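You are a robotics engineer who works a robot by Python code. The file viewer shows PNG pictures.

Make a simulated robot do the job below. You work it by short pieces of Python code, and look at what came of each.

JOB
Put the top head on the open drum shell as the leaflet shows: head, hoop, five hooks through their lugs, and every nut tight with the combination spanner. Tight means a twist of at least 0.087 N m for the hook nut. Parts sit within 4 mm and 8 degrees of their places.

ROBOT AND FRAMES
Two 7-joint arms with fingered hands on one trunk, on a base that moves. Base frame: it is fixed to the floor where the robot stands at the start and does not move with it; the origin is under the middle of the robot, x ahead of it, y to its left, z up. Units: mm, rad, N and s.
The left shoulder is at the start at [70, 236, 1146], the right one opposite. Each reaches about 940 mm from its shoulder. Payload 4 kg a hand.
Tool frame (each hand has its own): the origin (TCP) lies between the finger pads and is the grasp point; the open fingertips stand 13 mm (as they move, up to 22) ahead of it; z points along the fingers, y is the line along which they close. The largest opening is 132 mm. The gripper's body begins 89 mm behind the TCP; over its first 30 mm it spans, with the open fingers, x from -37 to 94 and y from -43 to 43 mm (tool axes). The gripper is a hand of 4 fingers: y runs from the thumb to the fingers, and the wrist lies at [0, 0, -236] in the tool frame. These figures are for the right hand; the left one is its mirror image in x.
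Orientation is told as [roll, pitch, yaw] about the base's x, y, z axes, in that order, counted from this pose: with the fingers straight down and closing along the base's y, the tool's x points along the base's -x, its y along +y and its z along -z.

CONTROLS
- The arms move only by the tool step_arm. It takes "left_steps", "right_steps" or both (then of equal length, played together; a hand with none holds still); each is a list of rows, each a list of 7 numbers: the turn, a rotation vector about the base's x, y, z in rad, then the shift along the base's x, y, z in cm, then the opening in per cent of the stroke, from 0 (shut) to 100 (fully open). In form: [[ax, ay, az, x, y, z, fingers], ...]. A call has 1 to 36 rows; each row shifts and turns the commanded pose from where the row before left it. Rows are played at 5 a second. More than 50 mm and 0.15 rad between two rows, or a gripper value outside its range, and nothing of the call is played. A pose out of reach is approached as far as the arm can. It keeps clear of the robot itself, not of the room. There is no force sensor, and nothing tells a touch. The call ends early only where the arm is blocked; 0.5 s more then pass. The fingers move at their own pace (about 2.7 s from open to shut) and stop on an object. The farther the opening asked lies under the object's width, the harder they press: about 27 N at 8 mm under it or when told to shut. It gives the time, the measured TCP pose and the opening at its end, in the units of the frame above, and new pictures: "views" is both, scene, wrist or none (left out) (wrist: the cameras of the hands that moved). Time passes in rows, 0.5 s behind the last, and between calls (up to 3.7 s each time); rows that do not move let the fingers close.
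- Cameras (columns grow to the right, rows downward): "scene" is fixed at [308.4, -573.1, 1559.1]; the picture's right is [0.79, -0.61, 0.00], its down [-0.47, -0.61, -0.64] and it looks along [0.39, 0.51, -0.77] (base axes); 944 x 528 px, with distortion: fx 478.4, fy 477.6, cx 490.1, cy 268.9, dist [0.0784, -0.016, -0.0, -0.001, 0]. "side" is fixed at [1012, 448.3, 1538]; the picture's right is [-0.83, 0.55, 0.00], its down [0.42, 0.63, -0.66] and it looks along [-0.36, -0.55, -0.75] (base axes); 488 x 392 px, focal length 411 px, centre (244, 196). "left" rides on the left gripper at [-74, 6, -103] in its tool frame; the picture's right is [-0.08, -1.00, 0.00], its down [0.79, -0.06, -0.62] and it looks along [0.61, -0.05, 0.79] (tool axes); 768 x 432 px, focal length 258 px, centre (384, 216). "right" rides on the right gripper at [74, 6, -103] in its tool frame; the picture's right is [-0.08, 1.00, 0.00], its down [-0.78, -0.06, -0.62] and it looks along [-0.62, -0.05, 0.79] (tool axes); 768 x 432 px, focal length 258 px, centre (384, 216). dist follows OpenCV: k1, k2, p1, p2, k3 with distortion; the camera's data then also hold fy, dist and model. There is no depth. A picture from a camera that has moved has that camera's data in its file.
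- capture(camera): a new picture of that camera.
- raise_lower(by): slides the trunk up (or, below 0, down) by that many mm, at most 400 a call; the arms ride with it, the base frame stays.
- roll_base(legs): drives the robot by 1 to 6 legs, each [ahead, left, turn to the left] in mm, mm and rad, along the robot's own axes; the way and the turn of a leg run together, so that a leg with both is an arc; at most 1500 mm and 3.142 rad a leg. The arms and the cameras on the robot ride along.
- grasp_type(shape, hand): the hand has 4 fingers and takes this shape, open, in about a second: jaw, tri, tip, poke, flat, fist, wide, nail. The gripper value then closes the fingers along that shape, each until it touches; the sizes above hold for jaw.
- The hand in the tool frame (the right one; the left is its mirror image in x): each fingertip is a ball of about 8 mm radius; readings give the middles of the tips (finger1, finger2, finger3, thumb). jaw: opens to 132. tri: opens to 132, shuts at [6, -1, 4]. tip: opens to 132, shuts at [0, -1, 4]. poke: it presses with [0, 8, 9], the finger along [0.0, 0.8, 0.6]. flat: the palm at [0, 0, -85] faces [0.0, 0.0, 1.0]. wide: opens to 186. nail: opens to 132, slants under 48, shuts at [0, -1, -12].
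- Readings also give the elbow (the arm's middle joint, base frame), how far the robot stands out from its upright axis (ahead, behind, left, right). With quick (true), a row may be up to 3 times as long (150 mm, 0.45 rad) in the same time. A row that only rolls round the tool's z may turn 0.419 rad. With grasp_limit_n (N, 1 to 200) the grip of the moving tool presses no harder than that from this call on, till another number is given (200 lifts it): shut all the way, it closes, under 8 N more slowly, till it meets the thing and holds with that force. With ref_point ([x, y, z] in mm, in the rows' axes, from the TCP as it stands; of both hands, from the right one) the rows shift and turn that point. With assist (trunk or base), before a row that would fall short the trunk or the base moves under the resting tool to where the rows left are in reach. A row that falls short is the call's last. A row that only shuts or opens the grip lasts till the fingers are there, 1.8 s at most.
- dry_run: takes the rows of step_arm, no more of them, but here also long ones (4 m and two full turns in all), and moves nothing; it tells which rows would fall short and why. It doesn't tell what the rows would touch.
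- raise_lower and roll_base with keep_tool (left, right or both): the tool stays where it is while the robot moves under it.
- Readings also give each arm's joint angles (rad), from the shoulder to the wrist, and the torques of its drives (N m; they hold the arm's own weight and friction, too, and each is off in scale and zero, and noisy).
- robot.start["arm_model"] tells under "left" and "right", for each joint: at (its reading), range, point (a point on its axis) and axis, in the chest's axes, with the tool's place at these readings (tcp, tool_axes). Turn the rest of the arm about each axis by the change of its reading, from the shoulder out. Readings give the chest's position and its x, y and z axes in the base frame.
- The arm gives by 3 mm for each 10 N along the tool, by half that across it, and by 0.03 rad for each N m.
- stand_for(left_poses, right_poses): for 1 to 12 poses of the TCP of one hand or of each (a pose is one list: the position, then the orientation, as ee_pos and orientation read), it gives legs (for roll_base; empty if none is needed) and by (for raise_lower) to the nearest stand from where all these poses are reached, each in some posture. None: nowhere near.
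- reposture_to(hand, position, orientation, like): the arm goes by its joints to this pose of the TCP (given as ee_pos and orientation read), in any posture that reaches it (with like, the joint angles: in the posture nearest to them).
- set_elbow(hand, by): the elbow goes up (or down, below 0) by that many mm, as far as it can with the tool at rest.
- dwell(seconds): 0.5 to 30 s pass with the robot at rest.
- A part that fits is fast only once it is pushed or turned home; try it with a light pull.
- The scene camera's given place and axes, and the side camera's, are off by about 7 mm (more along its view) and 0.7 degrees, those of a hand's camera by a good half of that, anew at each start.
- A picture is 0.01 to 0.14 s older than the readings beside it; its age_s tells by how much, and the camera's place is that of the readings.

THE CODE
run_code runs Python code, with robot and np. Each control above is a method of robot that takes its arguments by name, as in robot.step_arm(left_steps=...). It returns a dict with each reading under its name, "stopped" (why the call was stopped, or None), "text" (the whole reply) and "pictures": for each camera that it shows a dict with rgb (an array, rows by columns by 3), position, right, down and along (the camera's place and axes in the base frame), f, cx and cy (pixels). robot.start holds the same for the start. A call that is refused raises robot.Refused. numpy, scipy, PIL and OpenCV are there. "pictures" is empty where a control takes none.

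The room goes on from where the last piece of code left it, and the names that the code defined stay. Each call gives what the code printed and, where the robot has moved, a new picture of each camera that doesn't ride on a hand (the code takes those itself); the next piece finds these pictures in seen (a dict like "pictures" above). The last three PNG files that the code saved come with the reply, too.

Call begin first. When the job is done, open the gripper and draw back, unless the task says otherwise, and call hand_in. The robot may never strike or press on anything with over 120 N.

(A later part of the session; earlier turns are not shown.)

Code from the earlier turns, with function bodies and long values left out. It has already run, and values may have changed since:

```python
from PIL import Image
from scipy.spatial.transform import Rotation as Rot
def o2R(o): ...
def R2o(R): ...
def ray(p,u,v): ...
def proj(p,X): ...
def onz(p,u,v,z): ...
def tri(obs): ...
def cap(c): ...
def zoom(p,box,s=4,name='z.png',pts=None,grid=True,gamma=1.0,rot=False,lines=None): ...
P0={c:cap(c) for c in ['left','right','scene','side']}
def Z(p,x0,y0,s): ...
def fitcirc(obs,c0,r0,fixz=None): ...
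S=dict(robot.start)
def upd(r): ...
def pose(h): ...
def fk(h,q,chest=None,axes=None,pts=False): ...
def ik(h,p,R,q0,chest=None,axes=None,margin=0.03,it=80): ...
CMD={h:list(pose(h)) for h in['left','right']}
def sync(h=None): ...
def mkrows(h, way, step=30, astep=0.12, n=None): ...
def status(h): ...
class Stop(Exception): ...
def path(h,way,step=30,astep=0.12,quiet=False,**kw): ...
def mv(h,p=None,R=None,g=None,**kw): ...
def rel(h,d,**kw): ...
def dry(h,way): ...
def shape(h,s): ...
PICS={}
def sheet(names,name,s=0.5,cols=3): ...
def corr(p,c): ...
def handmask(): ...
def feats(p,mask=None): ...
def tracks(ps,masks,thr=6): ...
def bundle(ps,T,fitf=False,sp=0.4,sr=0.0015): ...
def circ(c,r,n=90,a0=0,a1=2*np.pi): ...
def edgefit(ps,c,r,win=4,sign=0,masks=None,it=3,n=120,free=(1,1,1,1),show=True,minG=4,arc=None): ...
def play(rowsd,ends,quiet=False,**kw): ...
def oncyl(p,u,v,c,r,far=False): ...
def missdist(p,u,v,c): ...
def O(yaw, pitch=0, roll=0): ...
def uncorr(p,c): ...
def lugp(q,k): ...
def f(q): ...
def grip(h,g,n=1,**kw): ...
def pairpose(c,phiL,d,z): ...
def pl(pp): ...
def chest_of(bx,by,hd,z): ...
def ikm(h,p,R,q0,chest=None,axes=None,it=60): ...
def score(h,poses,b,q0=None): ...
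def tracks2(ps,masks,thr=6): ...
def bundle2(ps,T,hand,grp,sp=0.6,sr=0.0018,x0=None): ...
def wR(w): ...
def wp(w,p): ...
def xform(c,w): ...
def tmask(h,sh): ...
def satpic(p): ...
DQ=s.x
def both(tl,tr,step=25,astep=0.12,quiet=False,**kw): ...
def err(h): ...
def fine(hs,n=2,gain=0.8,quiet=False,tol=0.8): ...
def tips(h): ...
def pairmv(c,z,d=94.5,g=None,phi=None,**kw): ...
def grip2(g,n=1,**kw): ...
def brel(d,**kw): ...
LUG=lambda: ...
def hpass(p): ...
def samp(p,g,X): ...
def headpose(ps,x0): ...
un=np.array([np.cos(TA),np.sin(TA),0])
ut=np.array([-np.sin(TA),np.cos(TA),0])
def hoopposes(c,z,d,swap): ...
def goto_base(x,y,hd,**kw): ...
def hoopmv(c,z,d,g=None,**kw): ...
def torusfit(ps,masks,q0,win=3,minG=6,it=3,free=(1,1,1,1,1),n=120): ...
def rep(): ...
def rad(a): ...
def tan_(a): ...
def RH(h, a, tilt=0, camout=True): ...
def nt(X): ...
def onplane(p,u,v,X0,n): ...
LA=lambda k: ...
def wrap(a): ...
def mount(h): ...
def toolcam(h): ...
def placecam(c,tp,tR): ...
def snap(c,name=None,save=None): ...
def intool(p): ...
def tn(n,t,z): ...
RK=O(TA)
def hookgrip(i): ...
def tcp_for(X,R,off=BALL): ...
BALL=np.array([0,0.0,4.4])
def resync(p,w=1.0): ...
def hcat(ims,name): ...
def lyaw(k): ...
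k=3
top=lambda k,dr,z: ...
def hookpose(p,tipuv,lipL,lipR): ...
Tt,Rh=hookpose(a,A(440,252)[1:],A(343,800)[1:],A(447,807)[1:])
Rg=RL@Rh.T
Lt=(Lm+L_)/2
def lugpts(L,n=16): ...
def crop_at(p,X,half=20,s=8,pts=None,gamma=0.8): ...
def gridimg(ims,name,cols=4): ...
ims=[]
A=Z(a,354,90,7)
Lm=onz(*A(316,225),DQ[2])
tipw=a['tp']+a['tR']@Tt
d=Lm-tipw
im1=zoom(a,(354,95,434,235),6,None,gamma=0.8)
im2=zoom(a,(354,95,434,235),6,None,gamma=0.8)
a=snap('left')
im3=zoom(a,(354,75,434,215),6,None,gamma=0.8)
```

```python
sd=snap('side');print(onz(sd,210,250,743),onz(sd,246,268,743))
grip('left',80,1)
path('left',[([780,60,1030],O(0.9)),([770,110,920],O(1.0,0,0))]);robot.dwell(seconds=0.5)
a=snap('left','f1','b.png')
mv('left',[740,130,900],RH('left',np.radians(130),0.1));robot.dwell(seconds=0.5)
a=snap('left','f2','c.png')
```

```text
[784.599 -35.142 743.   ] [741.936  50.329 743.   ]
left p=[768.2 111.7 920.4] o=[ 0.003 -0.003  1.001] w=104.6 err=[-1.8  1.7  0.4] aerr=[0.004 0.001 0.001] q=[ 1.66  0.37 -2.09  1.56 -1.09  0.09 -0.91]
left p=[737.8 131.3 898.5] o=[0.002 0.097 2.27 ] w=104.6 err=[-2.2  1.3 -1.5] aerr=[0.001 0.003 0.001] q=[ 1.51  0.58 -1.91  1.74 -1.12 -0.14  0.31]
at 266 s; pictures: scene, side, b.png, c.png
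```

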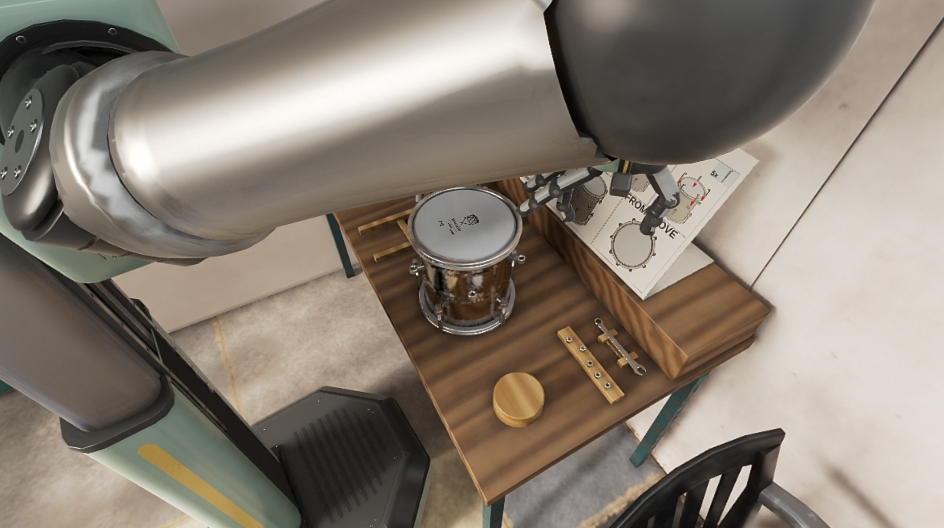

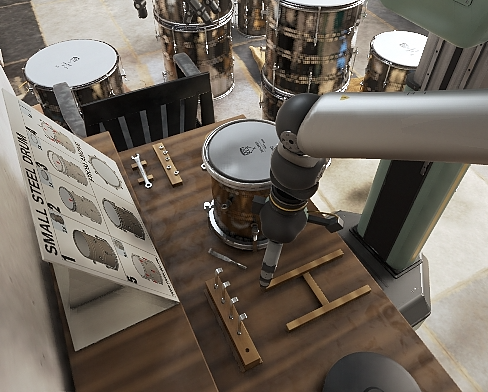

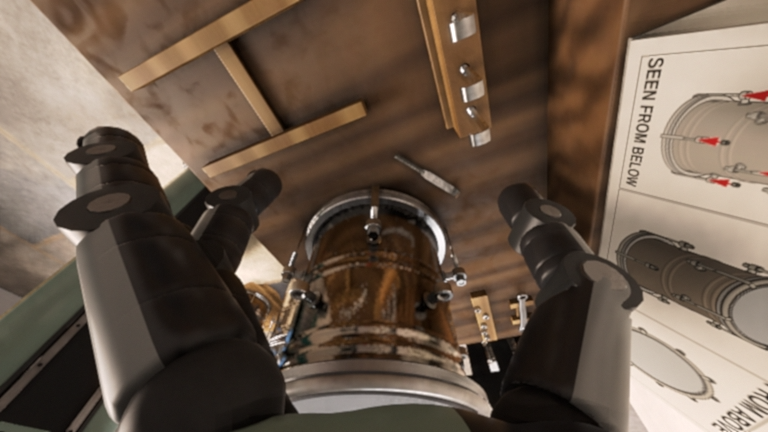

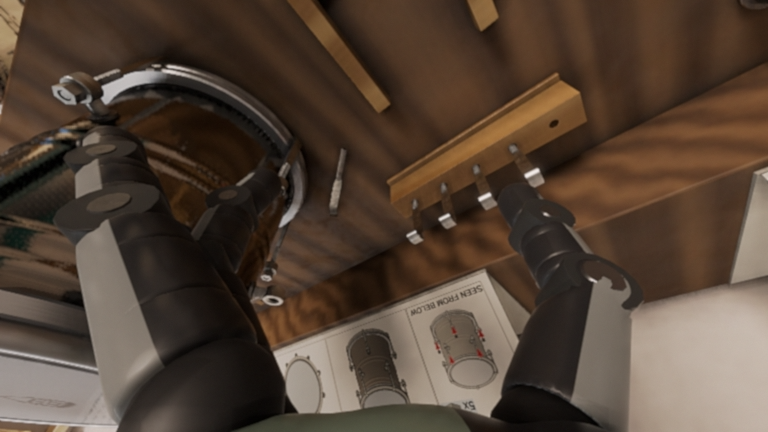

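```python
rel('left',[15,25,0],quiet=True);rel('left',[0,0,120],quiet=True)
sd=snap('side');sc=snap('scene')
im1=zoom(PICS['f1'],(380,140,480,215),7,None,gamma=0.7);im2=zoom(PICS['f2'],(305,135,385,225),7,None,gamma=0.7);hcat([im1,im2],'a.png')
def dimg(a,b,box,s):
    q=dict(a);q['rgb']=np.dstack([a['rgb'].mean(2),b['rgb'].mean(2),b['rgb'].mean(2)]).astype(np.uint8);return zoom(q,box,s,None,grid=False)
hcat([dimg(P0['side'],sd,(190,150,320,280),5),dimg(P0['scene'],sc,(400,220,540,345),5)],'b.png')
```

```text
at 268 s; pictures: scene, side, a.png, b.png
```

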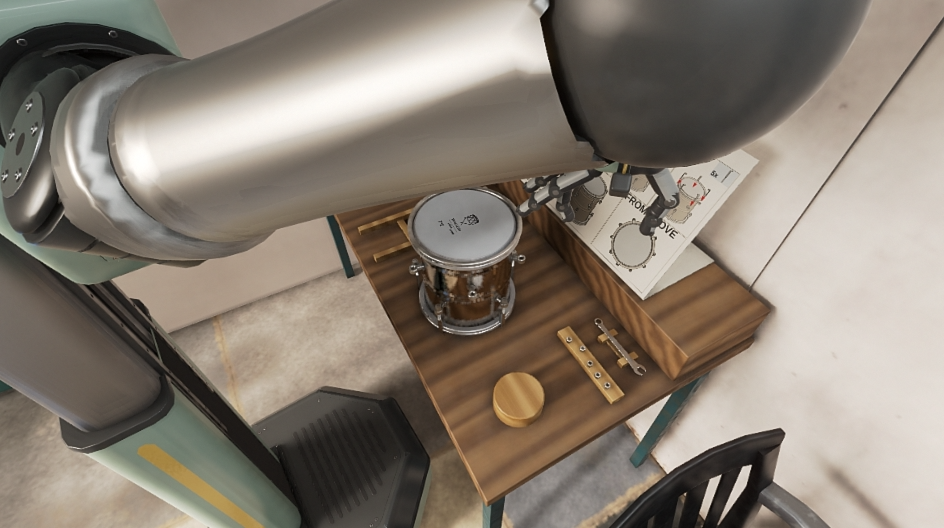

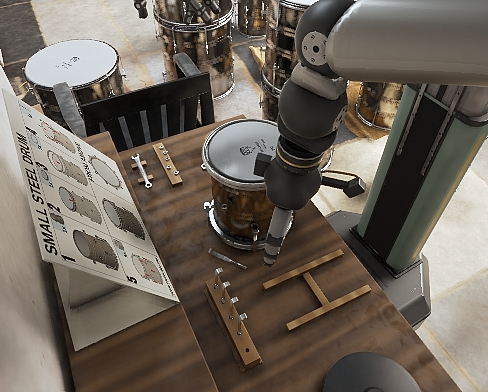

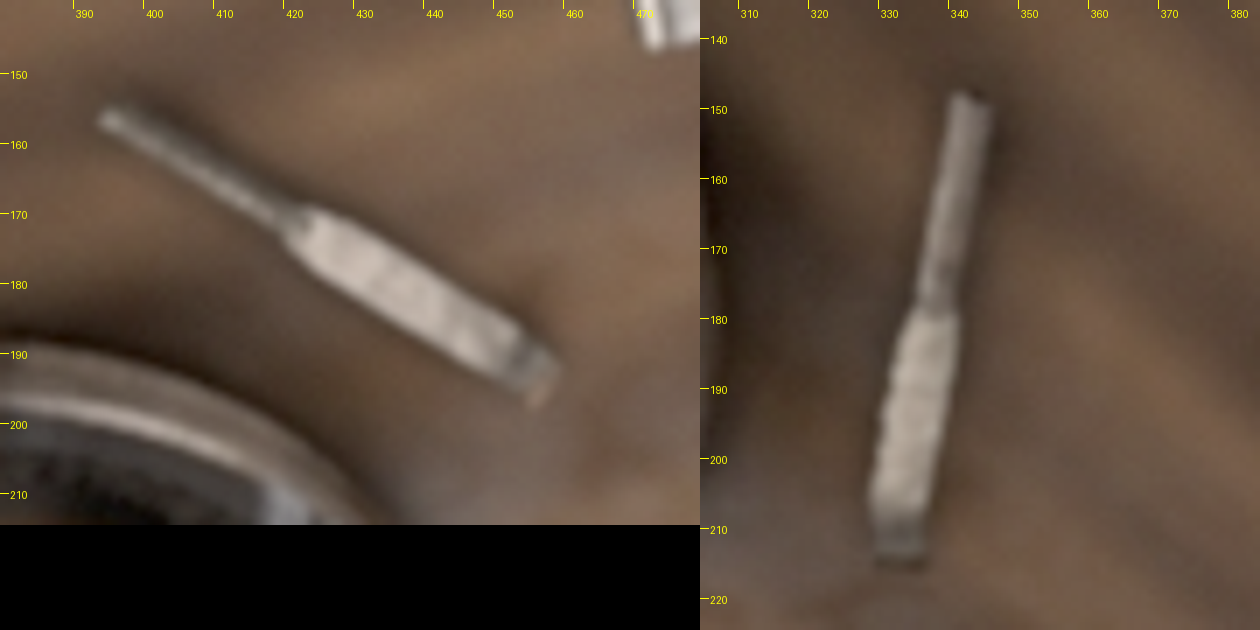

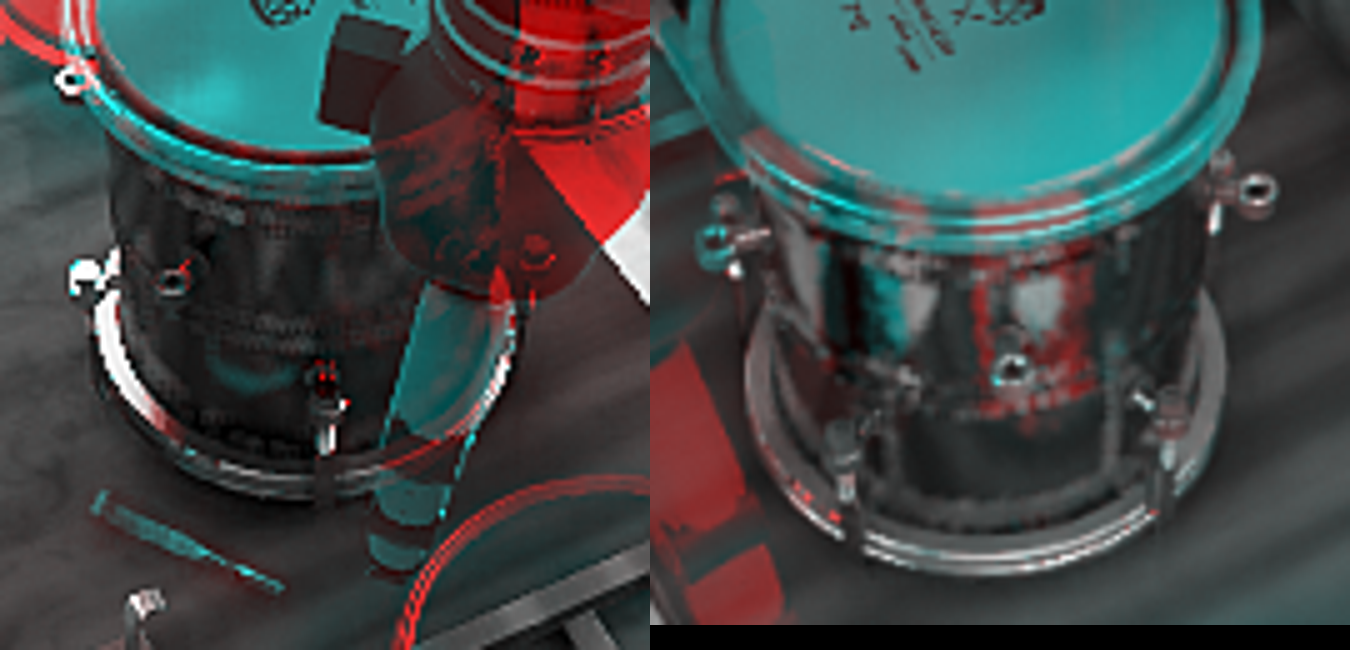

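```python
def seg(a,b,ra,rb,n):return [(*(np.array(a)+(np.array(b)-np.array(a))*t),ra+(rb-ra)*t) for t in np.linspace(0,1,n)]
def handmodel(h,sh,w):
    Sp=[];Nm=[]
    def add(l,nm):Sp.extend(l);Nm.extend([nm]*len(l))
    add(seg((0,0,-125),(0,0,-236),44,42,5),'body');add([(sx,sy,-100,16) for sx in(-22,22) for sy in(-27,0,27)],'palm')
    add([(80,6,-113,24)]+seg((70,3,-125),(45,0,-155),14,14,3),'cam');add([(-55,0,-150,24)],'box');add([(0,0,-280,50)],'wrist')
    def finger(x,yt,zt,sg,nm,rt=8,spare=False):
        pip=(x,sg*(0.55*yt+35),-38 if not spare else -50);tp=(x,sg*yt,zt);dip=(x,(tp[1]+pip[1])/2+sg*3,(zt+pip[2])/2+3)
        if spare:pip=(x,sg*(0.5*yt+22),-50);dip=(x,(tp[1]+pip[1])/2,(zt-50)/2)
        add([(*tp,rt)],nm+'tip');add(seg(tp,dip,rt,rt+2.5,4)[1:],nm+'dist');add(seg(dip,pip,rt+2,12,4)[1:]+seg(pip,(x,sg*32,-92),12,12,5)[1:],nm)
    zt=4.5 if sh!='nail' else(-12 if w<48 else 0)
    finger(0,w/2+9,zt,-1,'thumb',9.3);finger(0,w/2+8,zt,1,'fin',7.7)
    for x in(23,-23):
        if sh in('tip','nail') or(sh=='tri' and x<0):
            finger(x,102,-11,1,'spare',8,True)
            if w<14:finger(x,80,3,1,'spare',8,True)
        else:finger(x,w/2+8,zt,1,'fin',7.7)
    Sp=np.array(Sp,float)
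    if h=='left':Sp[:,0]*=-1
    return Sp,np.array(Nm)
def sdbox(Q,lo,hi):
    d=np.maximum(np.array(lo)-Q,Q-np.array(hi));return np.linalg.norm(np.maximum(d,0),axis=1)+np.minimum(d.max(1),0)
def sdcyl(Q,c,r,z0,z1):
    d=np.c_[np.hypot(Q[:,0]-c[0],Q[:,1]-c[1])-r,np.maximum(z0-Q[:,2],Q[:,2]-z1)];return np.linalg.norm(np.maximum(d,0),axis=1)+np.minimum(d.max(1),0)
def sdcap(Q,a,b,r):
    ab=b-a;t=np.clip((Q-a)@ab/(ab@ab),0,1);return np.linalg.norm(Q-a-t[:,None]*ab,axis=1)-r
RACK={1,2,3,4};ONDRUM=set()
def obst(Q):
    N=np.c_[Q@un,Q@ut,Q[:,2]];c=DQ[:2];D={}
    D['table']=sdbox(N,[490,-345,700],[1100,1000,740.2]);D['shelf']=sdbox(N,[886,-345,700],[1100,1000,836])
    for nm,t0,t1 in[('leaflet',-205,215),('leaflet2',420,900)]:
        D[nm]=sdbox(np.c_[(N[:,0]-893)*.54+(N[:,2]-835)*.842,N[:,1],(N[:,0]-893)*.842-(N[:,2]-835)*.54],[0,t0,0],[310,t1,60])
    D['shell']=sdcyl(Q,c,89,740,964);D['foot']=sdcyl(Q,c,102.6,740,762)
    D['flange']=sdcyl(Q,c,101.3,946.5,956);D['hoop']=np.hypot(np.hypot(Q[:,0]-c[0],Q[:,1]-c[1])-98.4,Q[:,2]-960.4)-4.3
    for k in range(5):
        L=lugp(DQ,k);D[f'lug{k}']=np.minimum(sdcyl(Q,L,8.2,880.2,890.1),sdcap(Q,L-[0,0,5],L-[0,0,5]-18*rad(LA(k)),5))
        B=np.r_[c,0]+106.2*rad(LA(k)+np.pi/5);D[f'low{k}']=np.minimum.reduce([sdcyl(Q,B,8.2,817.5,827.8),sdcyl(Q,B,6,827,837),sdcyl(Q,B,4.5,740,820),sdcap(Q,B+[0,0,822.6],B+[0,0,822.6]-18*rad(LA(k)+np.pi/5),5)])
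        if k in ONDRUM:D[f'hook{k}']=np.minimum(sdcyl(Q,L,3,871,920),sdcyl(Q,L,4.5,920,967))
    D['rack']=sdbox(N,[795,168,740],[835,360,779])
    for i in RACK:D[f'rackhook{i}']=sdbox(N,[798,192+36*(i-1)-6,779],[816,192+36*(i-1)+6,840])
    D['hrest']=sdbox(N,[519,214,740],[723,328,758]);D['block']=sdcyl(Q,[589,-314],44,740,780)
    D['nutrest']=sdbox(N,[757,-312,740],[790,-148,754]);D['sprest']=sdbox(N,[825,-275,740],[870,-195,753])
    D['chair']=sdbox(Q,[450,-900,0],[880,-565,825]);D['other']=np.minimum(sdcyl(Q,[712,410],90,740,785),sdcyl(Q,[885,520],70,740,1000))
    return D
def clear(h,p,R,w,sh=None,skip=()):
    Sp,Nm=handmodel(h,sh or S[h+'_shape'],w);Q=p+Sp[:,:3]@R.T;best=(1e9,'','')
    for o,d in obst(Q).items():
        d=d-Sp[:,3]
        for part,ob in skip:
            if o.startswith(ob):d=np.where(np.char.find(Nm,part)>=0,1e9,d)
        i=d.argmin()
        if d[i]<best[0]:best=(round(float(d[i]),1),str(Nm[i]),o)
    return best
def checkrows(h,rows,skip=()):
    p,R=CMD[h][0].copy(),CMD[h][1].copy();best=(1e9,);w0=S[h+'_grip_width']
    for j,r in enumerate(rows):
        n=max(1,int(np.linalg.norm(r[3:6])*10/15),int(np.linalg.norm(r[:3])/0.08))
        for _ in range(n):
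            p=p+np.array(r[3:6])*10/n;R=Rot.from_rotvec(np.array(r[:3])/n).as_matrix()@R
            ws={max(r[6]*1.32,min(w0,6))}
            if j<12 and abs(r[6]*1.32-w0)>8:ws.add(w0)
            for w in ws:best=min(best,(*clear(h,p,R,w,skip=skip),j))
    return best
def path(h,way,step=30,astep=0.14,quiet=False,tol=4,skip=(),**kw):
    rows,e=mkrows(h,way,step,astep);c=checkrows(h,rows,skip)
    if c[0]<tol:print('REFUSED clearance',c);raise Stop()
    if not quiet and c[0]<15:print('clr',c)
    return play({h:rows},{h:e},quiet,**kw)
print(clear('left',np.array([738,131,898.5]),RH('left',np.radians(130),0.1),104))
for z in[980,977,974]:print(z,clear('left',np.array([750.8,-20.8,z]),Rg,5))
print(clear('left',tcp_for(hookgrip(4),RK),RK,16,skip=[('','rackhook4')]))
```

```text
(15.8, 'sparetip', 'shell')
980 (2.1, 'thumbtip', 'hoop')
977 (-0.6, 'thumbtip', 'hoop')
974 (-3.1, 'thumbtip', 'hoop')
(-3.7, 'thumbdist', 'rackhook3')
at 268 s; pictures: none, as the robot has not moved
```

```python
def hook_pick(i):
    Gp=tcp_for(hookgrip(i),RK);sk=[('tip','rackhook'),('dist','rackhook')]
    p0=CMD['left'][0]
    path('left',[([p0[0],p0[1],max(p0[2],1030)],None,17),([800,Gp[1]+20,1030],RK),(Gp+[0,0,24],None)],quiet=True,step=40);grip('left',13,2)
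    a=snap('left');resync(a)
    mv('left',Gp+[0,0,12],RK,quiet=True,skip=sk);a=snap('left');resync(a,0.5)
    mv('left',Gp,RK,step=6,quiet=True,skip=sk)
    a=snap('left');im1=zoom(a,(354,120,434,230),4,None,gamma=0.8,pts=[hookgrip(i),a['tp']+a['tR']@BALL])
    grip('left',0,3,grasp_limit_n=6);print('w',S['left_grip_width'])
    RACK.discard(i)
    if not 3<S['left_grip_width']<9:im1.save('a.png');raise Stop()
    rel('left',[0,0,20],step=5,quiet=True,skip=sk);rel('left',[0,0,25],step=8,quiet=True)
    a=snap('left');im2=zoom(a,(354,110,434,220),4,None,gamma=0.8)
    rel('left',[0,0,1082-CMD['left'][0][2]],step=25,quiet=True)
    return im1,im2
def hook_carry(k):
    RL=O(lyaw(k));y0=R2o(CMD['left'][1])[2];y0=wrap(y0-1.5)+1.5;p0=CMD['left'][0];p1=top(k,13,1082)
    n=max(1,int(abs(lyaw(k)-y0)/1.2)+1)
    path('left',[(p0+(p1-p0)*(j+1)/n,O(y0+(lyaw(k)-y0)*(j+1)/n)) for j in range(n)],quiet=True,step=25,astep=0.12)
    mv('left',top(k,13,1000),RL,step=15);robot.dwell(seconds=0.5)
    a=snap('left');return a,zoom(a,(364,100,424,225),8,None,gamma=0.8)
im1,im2=hook_pick(4);k=3
a,im3=hook_carry(k);hcat([im3,im1,im2],'a.png')
```

```text
w 6.4
left p=[764.3 -12.4 999. ] o=[-0.002  0.     0.432] w=6.3 err=[ 0.4  0.2 -1. ] aerr=[-0.002 -0.001 -0.001] q=[ 1.79  0.08 -2.03  1.45 -1.15  0.27 -1.3 ]
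at 287 s; pictures: scene, side, a.png
```

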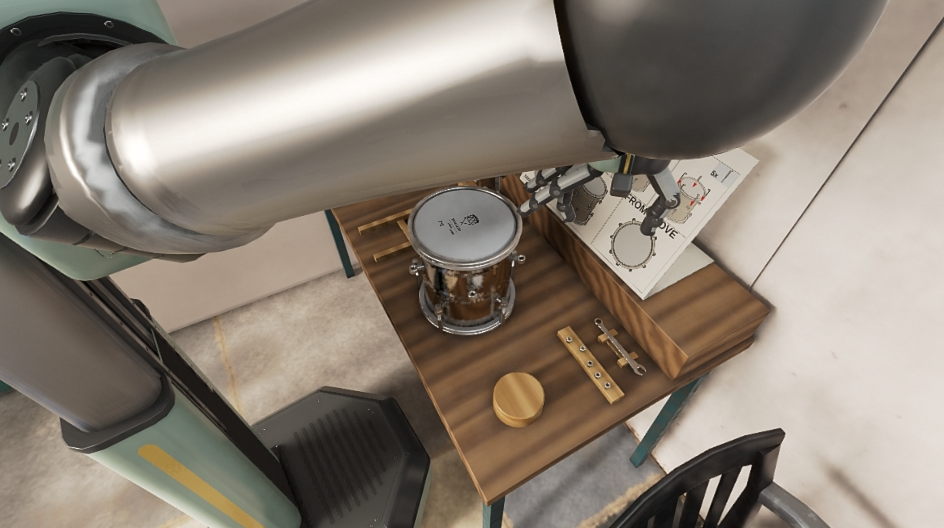

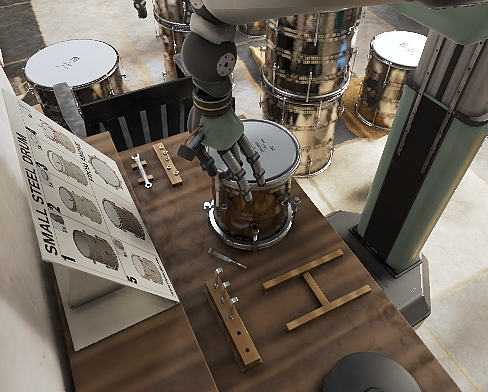

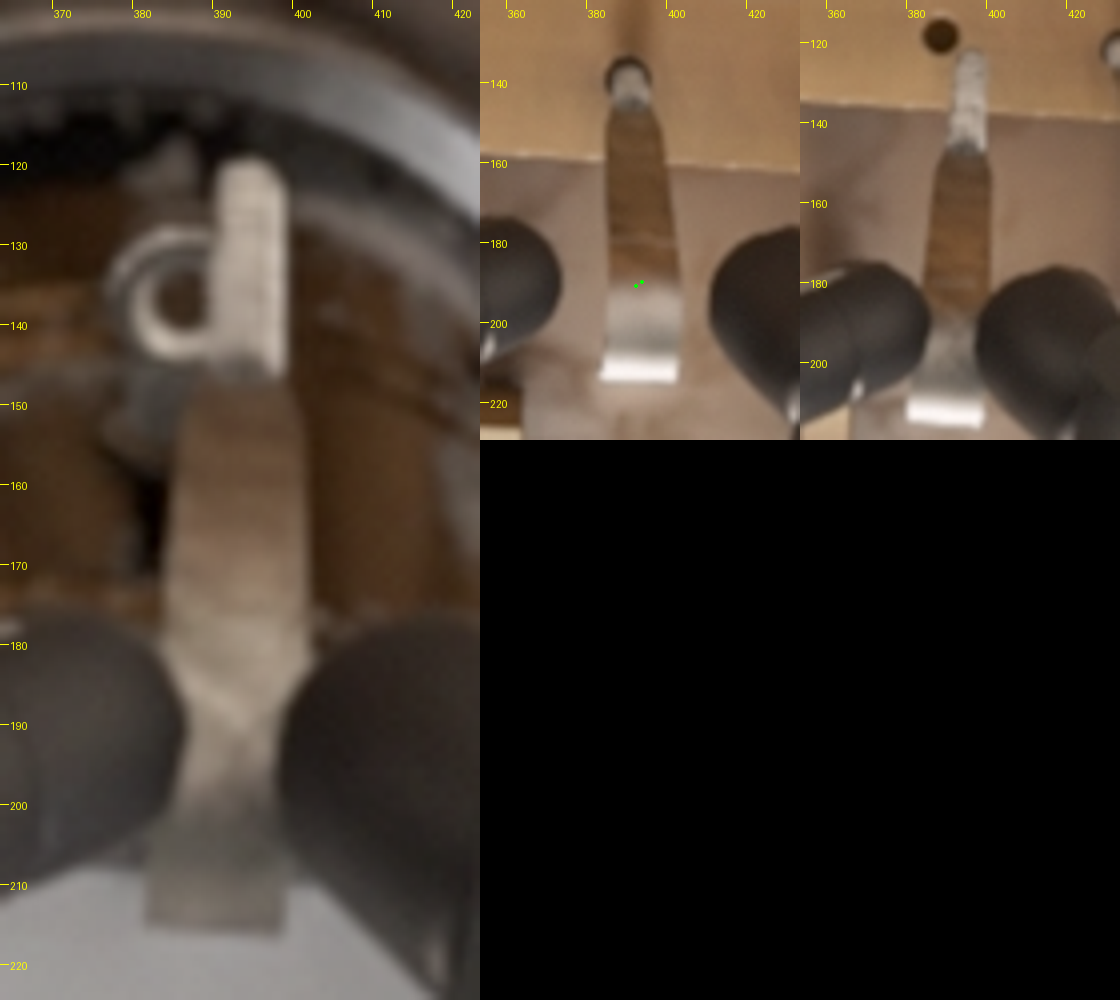

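```python
def hook_align(k,a,tipuv,lipL,lipR,lug=None):
    global Tt,Rg,Lt
    A=Z(a,364,100,8)
    Tt,Rh=hookpose(a,A(*tipuv)[1:],A(*lipL)[1:],A(*lipR)[1:]);L_=lugp(DQ,k)
    resync(a);Rg=O(lyaw(k))@Rh.T;Lt=L_
    if lug is not None:
        Lm=onz(*A(*lug),DQ[2]);print('lug',Lm,Lm-L_);Lt=(Lm+L_)/2
    sk=[('tip','hoop')]
    mv('left',Lt+[0,0,5]+5*rad(LA(k))-Rg@Tt,Rg,step=8,quiet=True,skip=sk)
    mv('left',Lt+[0,0,3.5]-Rg@Tt,Rg,step=8,quiet=True,skip=sk);robot.dwell(seconds=0.5)
    return hook_look()
def hook_look():
    a=snap('left');tw=a['tp']+a['tR']@Tt;print('tip',tw,'tcp',a['tp'],S['left_grip_width']);foot=np.r_[tw[:2],DQ[2]]
    return a,zoom(a,(374,102,414,152),12,None,gamma=0.8,pts=[*circ(foot,8.2,16),foot])
a,im=hook_align(k,a,(251,187),(143,925),(285,936),(181,308));im.save('a.png')
```

```text
tip [-2.472 -4.344 96.   ] top [-0.451 -0.325  0.8  ] width 9.101826121884601 rot deg [ 2.4   -1.249  1.596]
lug [751.465 -18.019 890.1  ] [-0.647  0.049  0.   ]
tip [752.558 -18.698 893.801] tcp [752.092 -18.376 989.93 ] 6.3
at 289 s; pictures: scene, side, a.png
```

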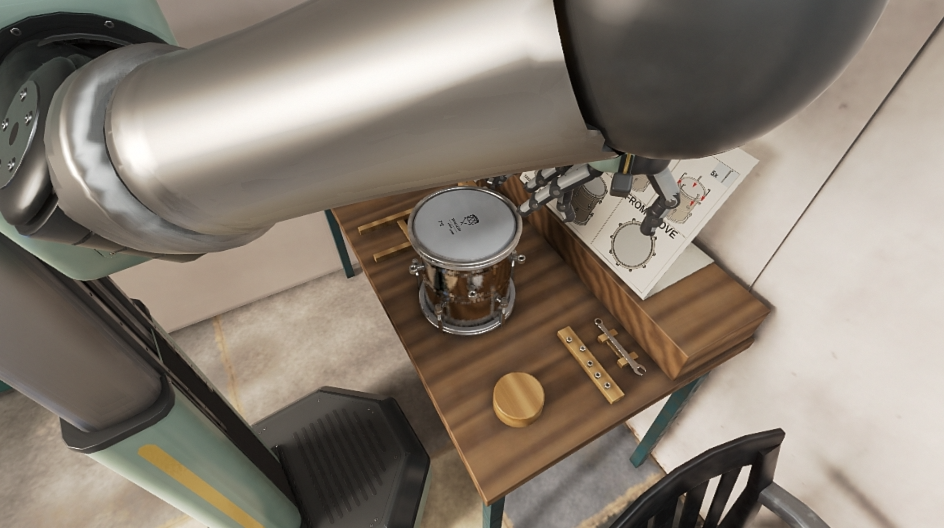

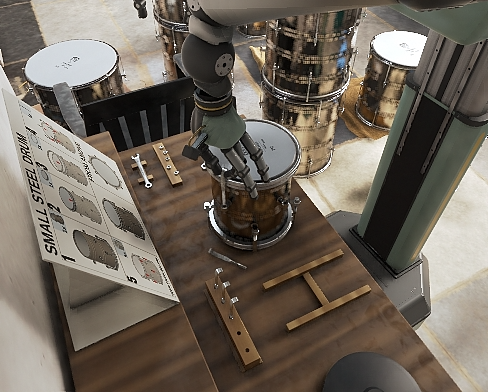

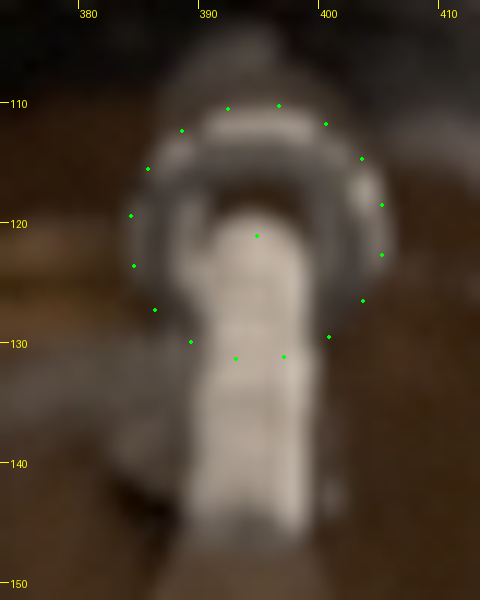

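```python
def hook_insert(k,a,du=0,dv=0):
    tw=a['tp']+a['tR']@Tt;foot=np.r_[tw[:2],DQ[2]];uv=proj(a,foot)[0];d=onz(a,uv[0]+du/12,uv[1]+dv/12,DQ[2])-foot
    sk=[('tip','hoop'),('dist','hoop')]
    if np.linalg.norm(d)>0.2:rel('left',[d[0],d[1],-1],quiet=True,skip=sk);dz=1
    else:dz=0
    rel('left',[0,0,884.0-tw[2]+dz],step=2.5,skip=sk)
    a=snap('left');im1=zoom(a,(354,100,434,230),5,None,gamma=0.8);print(a['tp']+a['tR']@Tt)
    return a,im1
def hook_release(k):
    grip('left',10,3);b=snap('left');im2=zoom(b,(354,100,434,230),5,None,gamma=0.8)
    ONDRUM.add(k);sk=[('tip','hoo'),('dist','hoo')]
    rel('left',[0,0,25],step=8,quiet=True,skip=sk,g=14);b=snap('left');im3=zoom(b,(354,90,434,220),5,None,gamma=0.8)
    return im2,im3
a,im1=hook_insert(k,a,2,3);im2,im3=hook_release(k);hcat([im1,im2,im3],'a.png')
```

```text
clr (10.2, 'thumbtip', 'flange', 3)
left p=[751.  -18.6 979.8] o=[0.04  0.024 0.46 ] w=6.3 err=[-0.2 -0.4 -0.1] aerr=[-0.003  0.002 -0.001] q=[ 1.75  0.04 -2.04  1.41 -1.17  0.28 -1.26]
[751.941 -18.585 883.201]
at 293 s; pictures: scene, side, a.png
```

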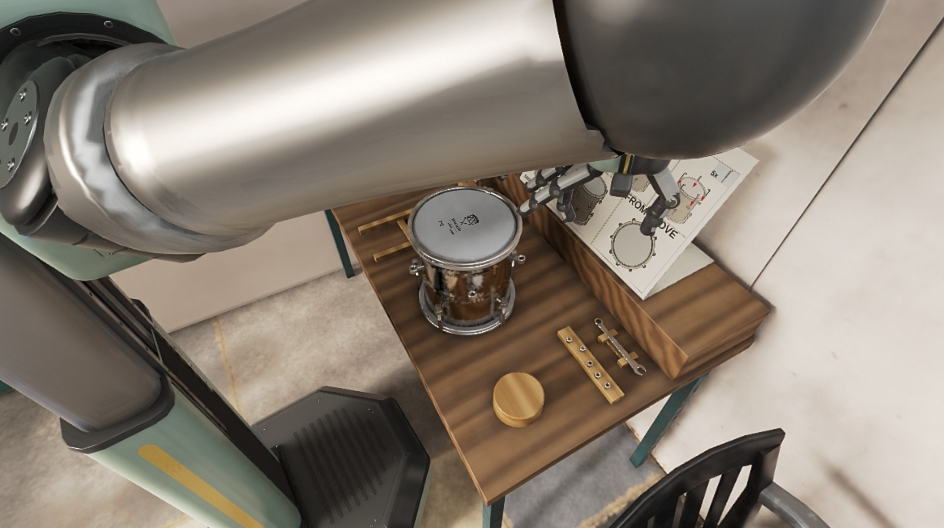

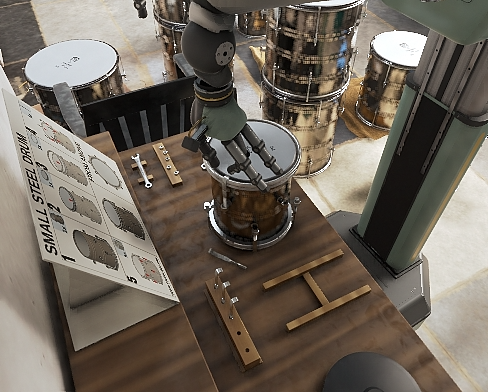

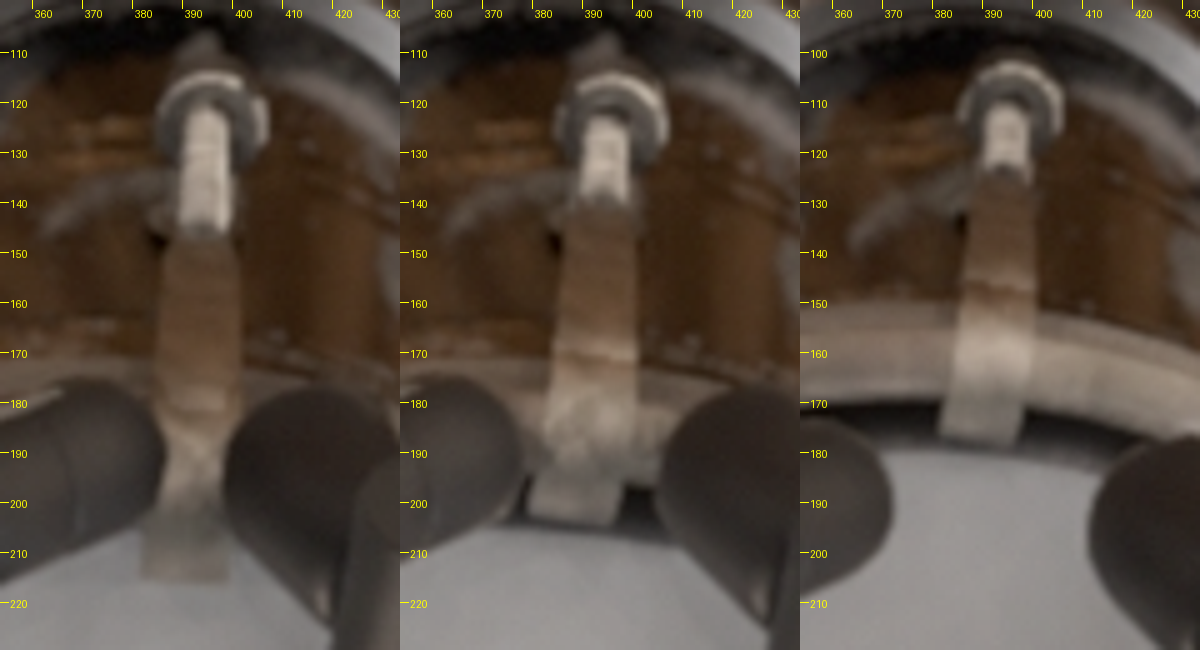

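```python
im1,im2=hook_pick(3);k=2
a,im3=hook_carry(k);hcat([im3,im1],'a.png')
```

```text
w 7.0
left p=[ 735.7 -150.2  996.5] o=[-0.003 -0.002 -0.821] w=6.3 err=[-1.  -0.1 -3.5] aerr=[-0.004  0.001  0.003] q=[ 1.8  -0.3  -2.07  1.15 -1.12  0.43 -2.43]
at 311 s; pictures: scene, side, a.png
```

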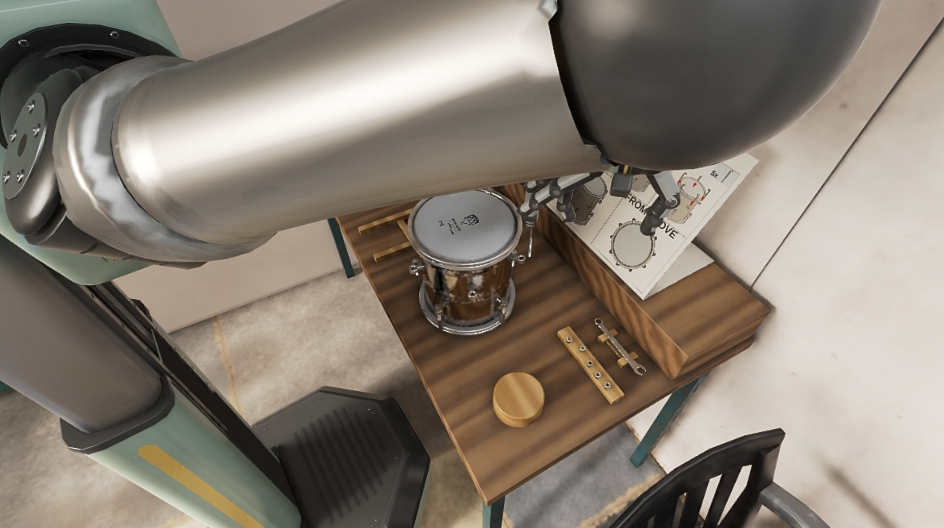

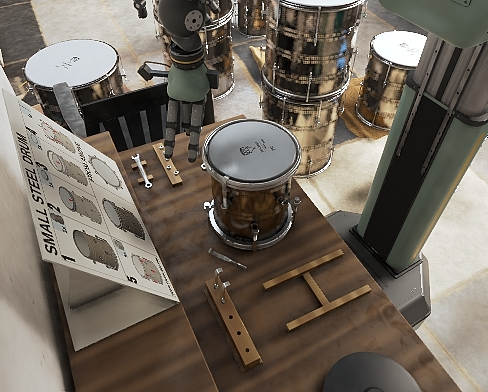

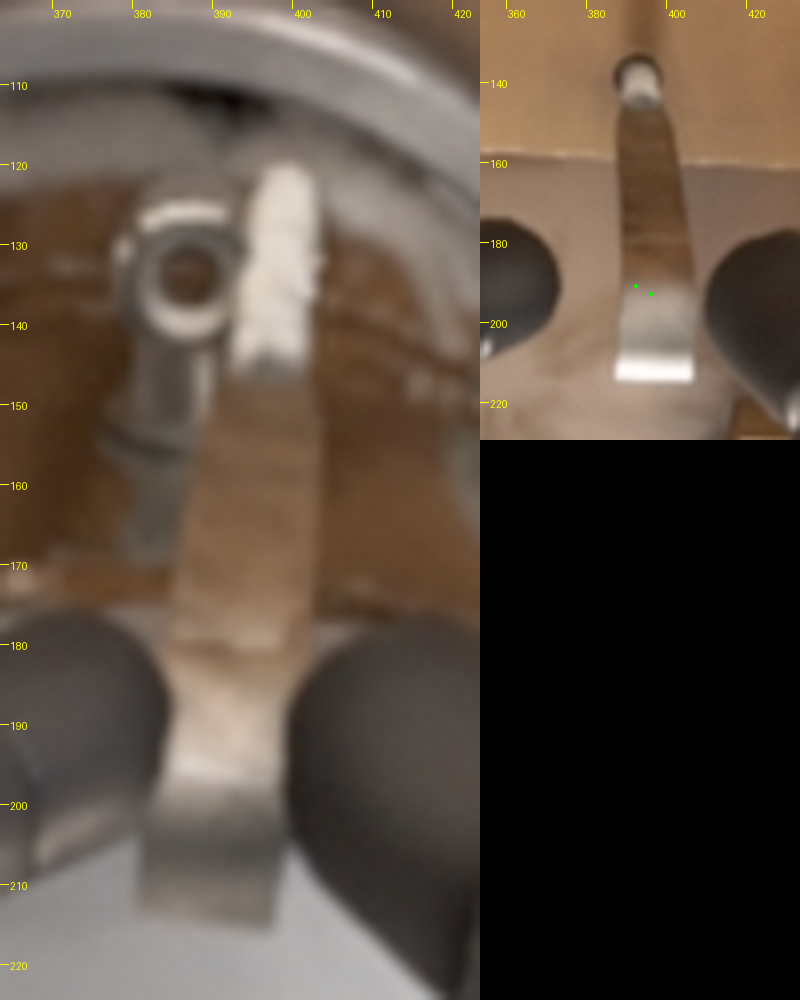

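```python
a,im=hook_align(k,a,(286,195),(136,913),(272,932),(186,285));im.save('a.png')
```

```text
tip [-1.958 -7.758 96.   ] top [-0.984 -0.657  0.8  ] width 8.791279612184386 rot deg [ 4.231 -0.809  6.025]
lug [ 727.907 -141.014  890.1  ] [ 0.061 -0.482  0.   ]
tip [ 727.475 -139.934  896.614] tcp [ 726.782 -139.19   992.942] 6.3
at 312 s; pictures: scene, side, a.png
```

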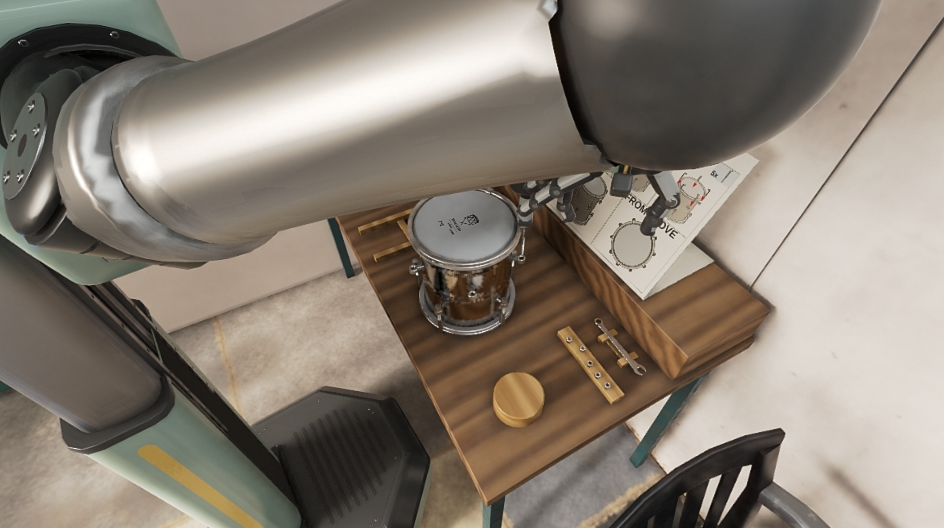

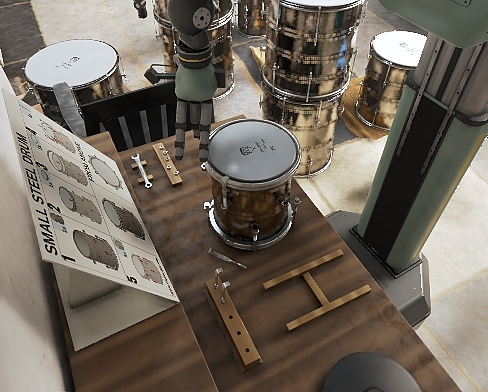

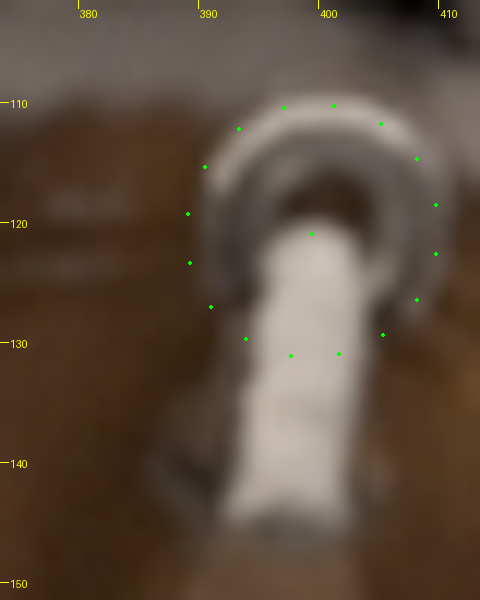

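```python
def hook_corr(a,du,dv,zt=892.5):
    tw=a['tp']+a['tR']@Tt;foot=np.r_[tw[:2],DQ[2]];uv=proj(a,foot)[0];d=onz(a,uv[0]+du/12,uv[1]+dv/12,DQ[2])-foot
    rel('left',[d[0],d[1],zt-tw[2]],quiet=True,skip=[('tip','hoop')]);return hook_look()
a,im=hook_corr(a,15,-10);im.save('a.png')
```

```text
tip [ 728.545 -141.641  891.709] tcp [ 727.898 -140.933  988.037] 6.3
at 313 s; pictures: scene, side, a.png
```

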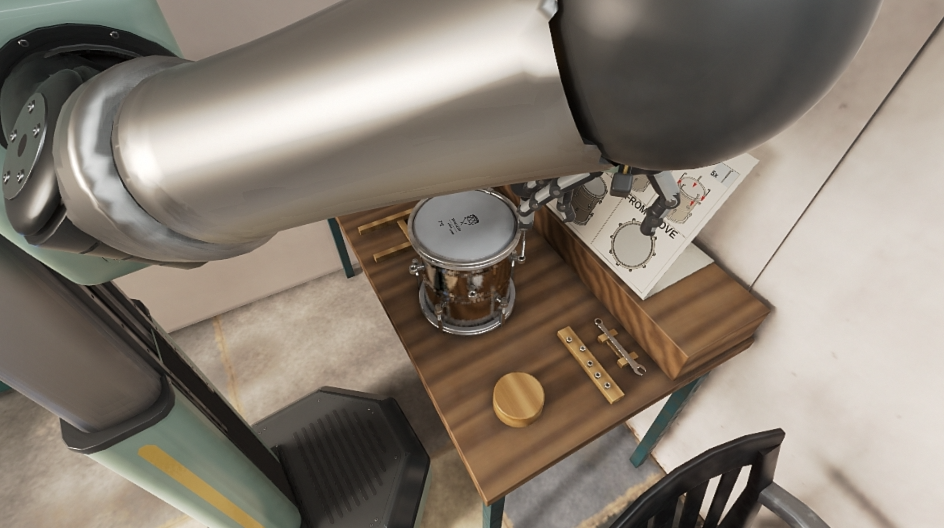

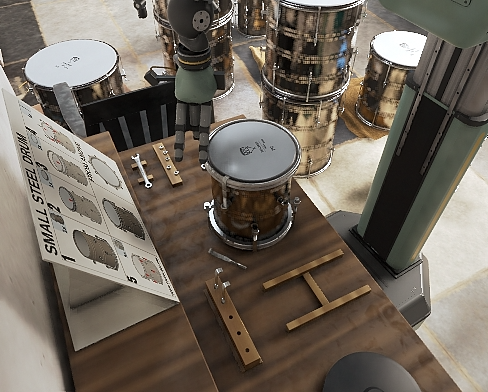

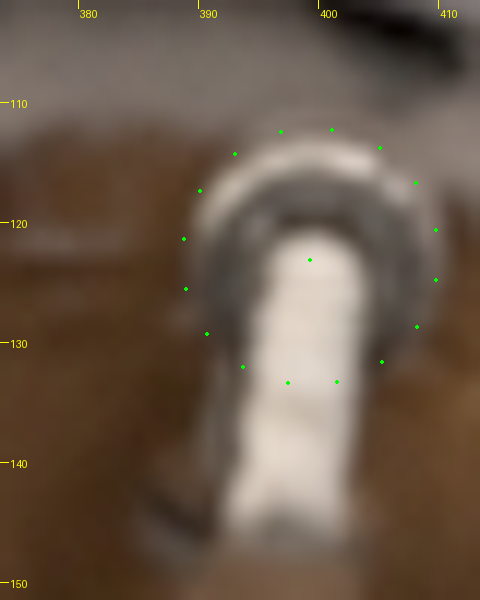

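```python
a,im1=hook_insert(k,a,0,0);im2,im3=hook_release(k);hcat([im1,im2,im3],'a.png')
```

```text
clr (8.7, 'thumbtip', 'flange', 3)
left p=[ 727.3 -141.   980.3] o=[ 0.08   0.012 -0.723] w=6.3 err=[-0.2 -0.2  2.2] aerr=[ 0.005 -0.002 -0.005] q=[ 1.78 -0.34 -2.09  1.16 -1.16  0.36 -2.31]
[ 728.549 -141.602  883.547]
at 317 s; pictures: scene, side, a.png
```

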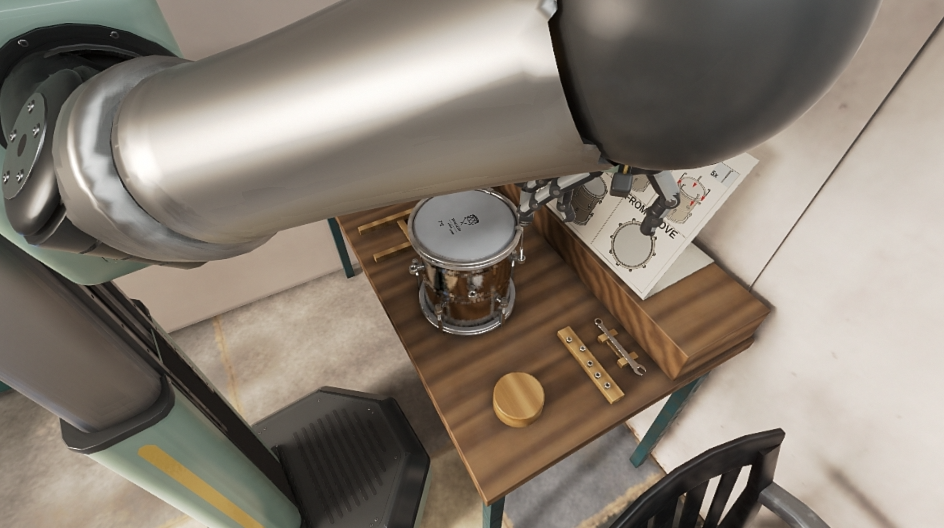

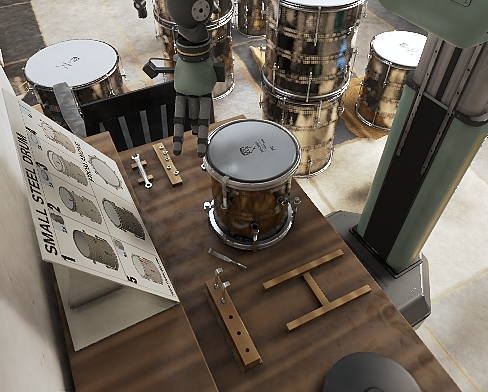

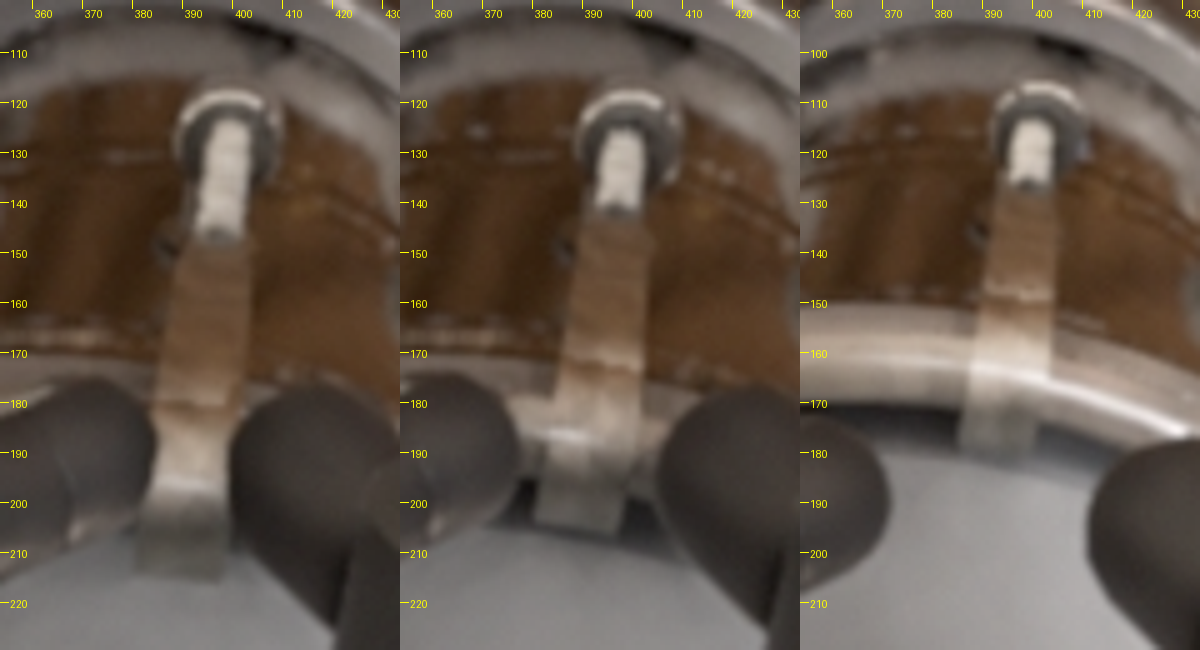

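```python
rel('left',[0,0,40],quiet=True)
mv('right',[690,-420,1150],quiet=True)
im1,im2=hook_pick(2);k=1
a,im3=hook_carry(k);hcat([im3,im1],'a.png')
```

```text
w 6.2
left p=[ 598.8 -168.6 1001.2] o=[-0.006 -0.001 -2.084] w=5.0 err=[ 1.3 -2.   1.2] aerr=[ 0.002  0.006 -0.003] q=[ 1.8  -0.28 -1.88  1.56 -1.2   0.23  2.95]
at 343 s; pictures: scene, side, a.png
```

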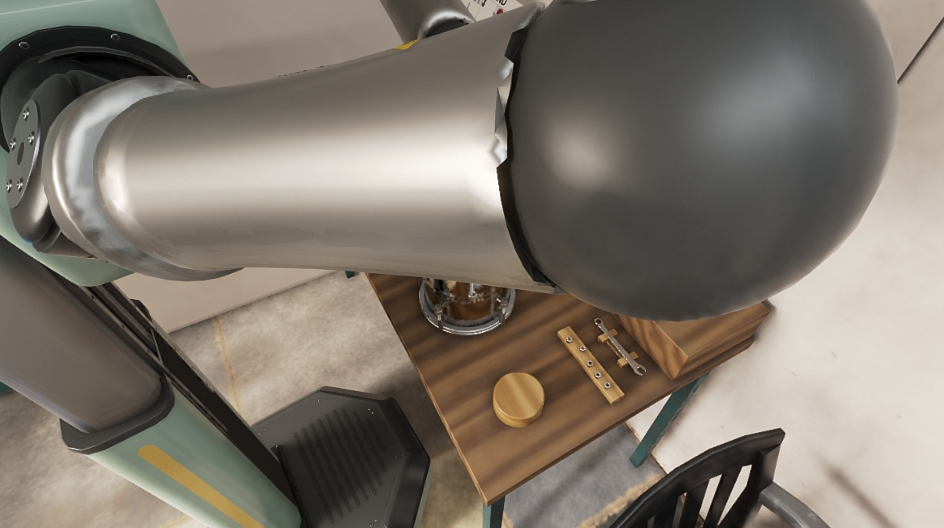

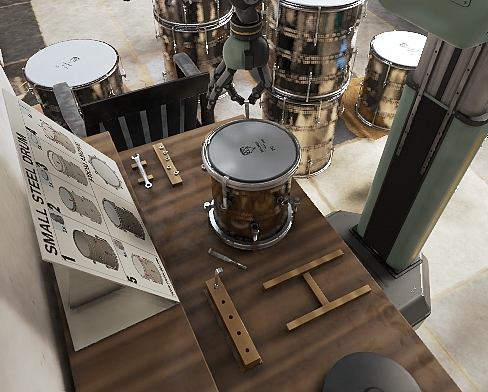

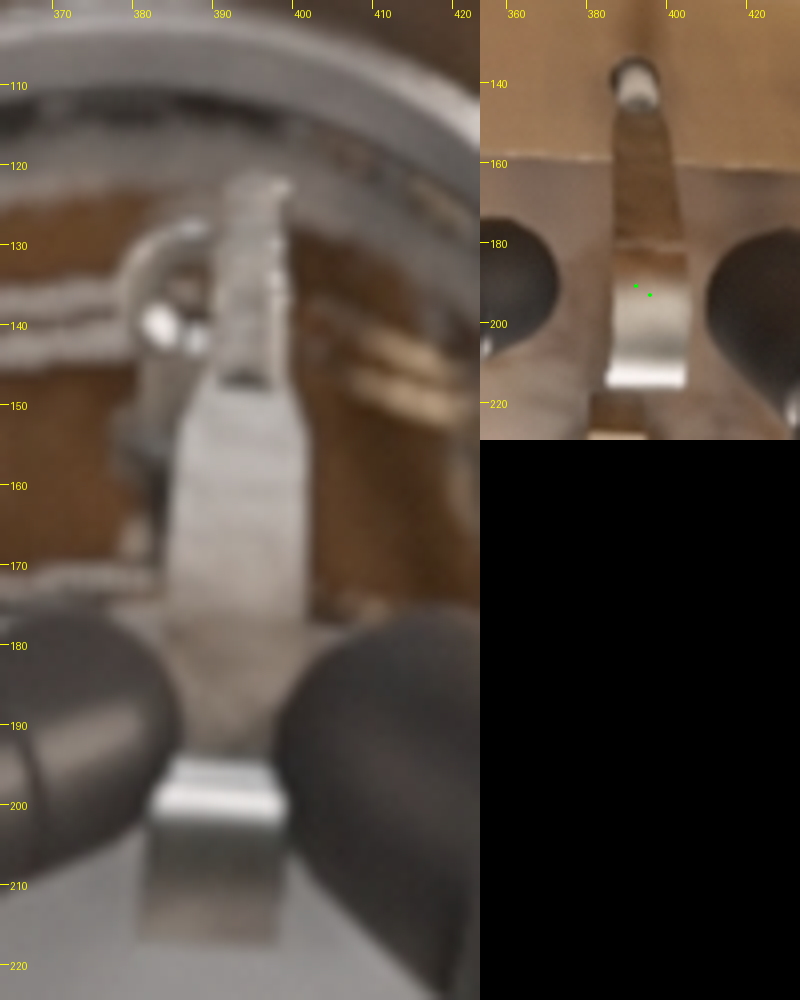

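```python
a,im=hook_align(k,a,(257,200),(137,938),(277,947),(192,305));im.save('a.png')
```

```text
tip [-1.283 -5.042 96.   ] top [0.553 0.25  0.8  ] width 8.997592651571445 rot deg [ 3.174 -1.122  0.671]
lug [ 604.489 -154.78   890.1  ] [0.612 0.517 0.   ]
tip [ 603.761 -155.767  892.678] tcp [ 603.197 -155.808  988.817] 5.0
at 345 s; pictures: scene, side, a.png
```

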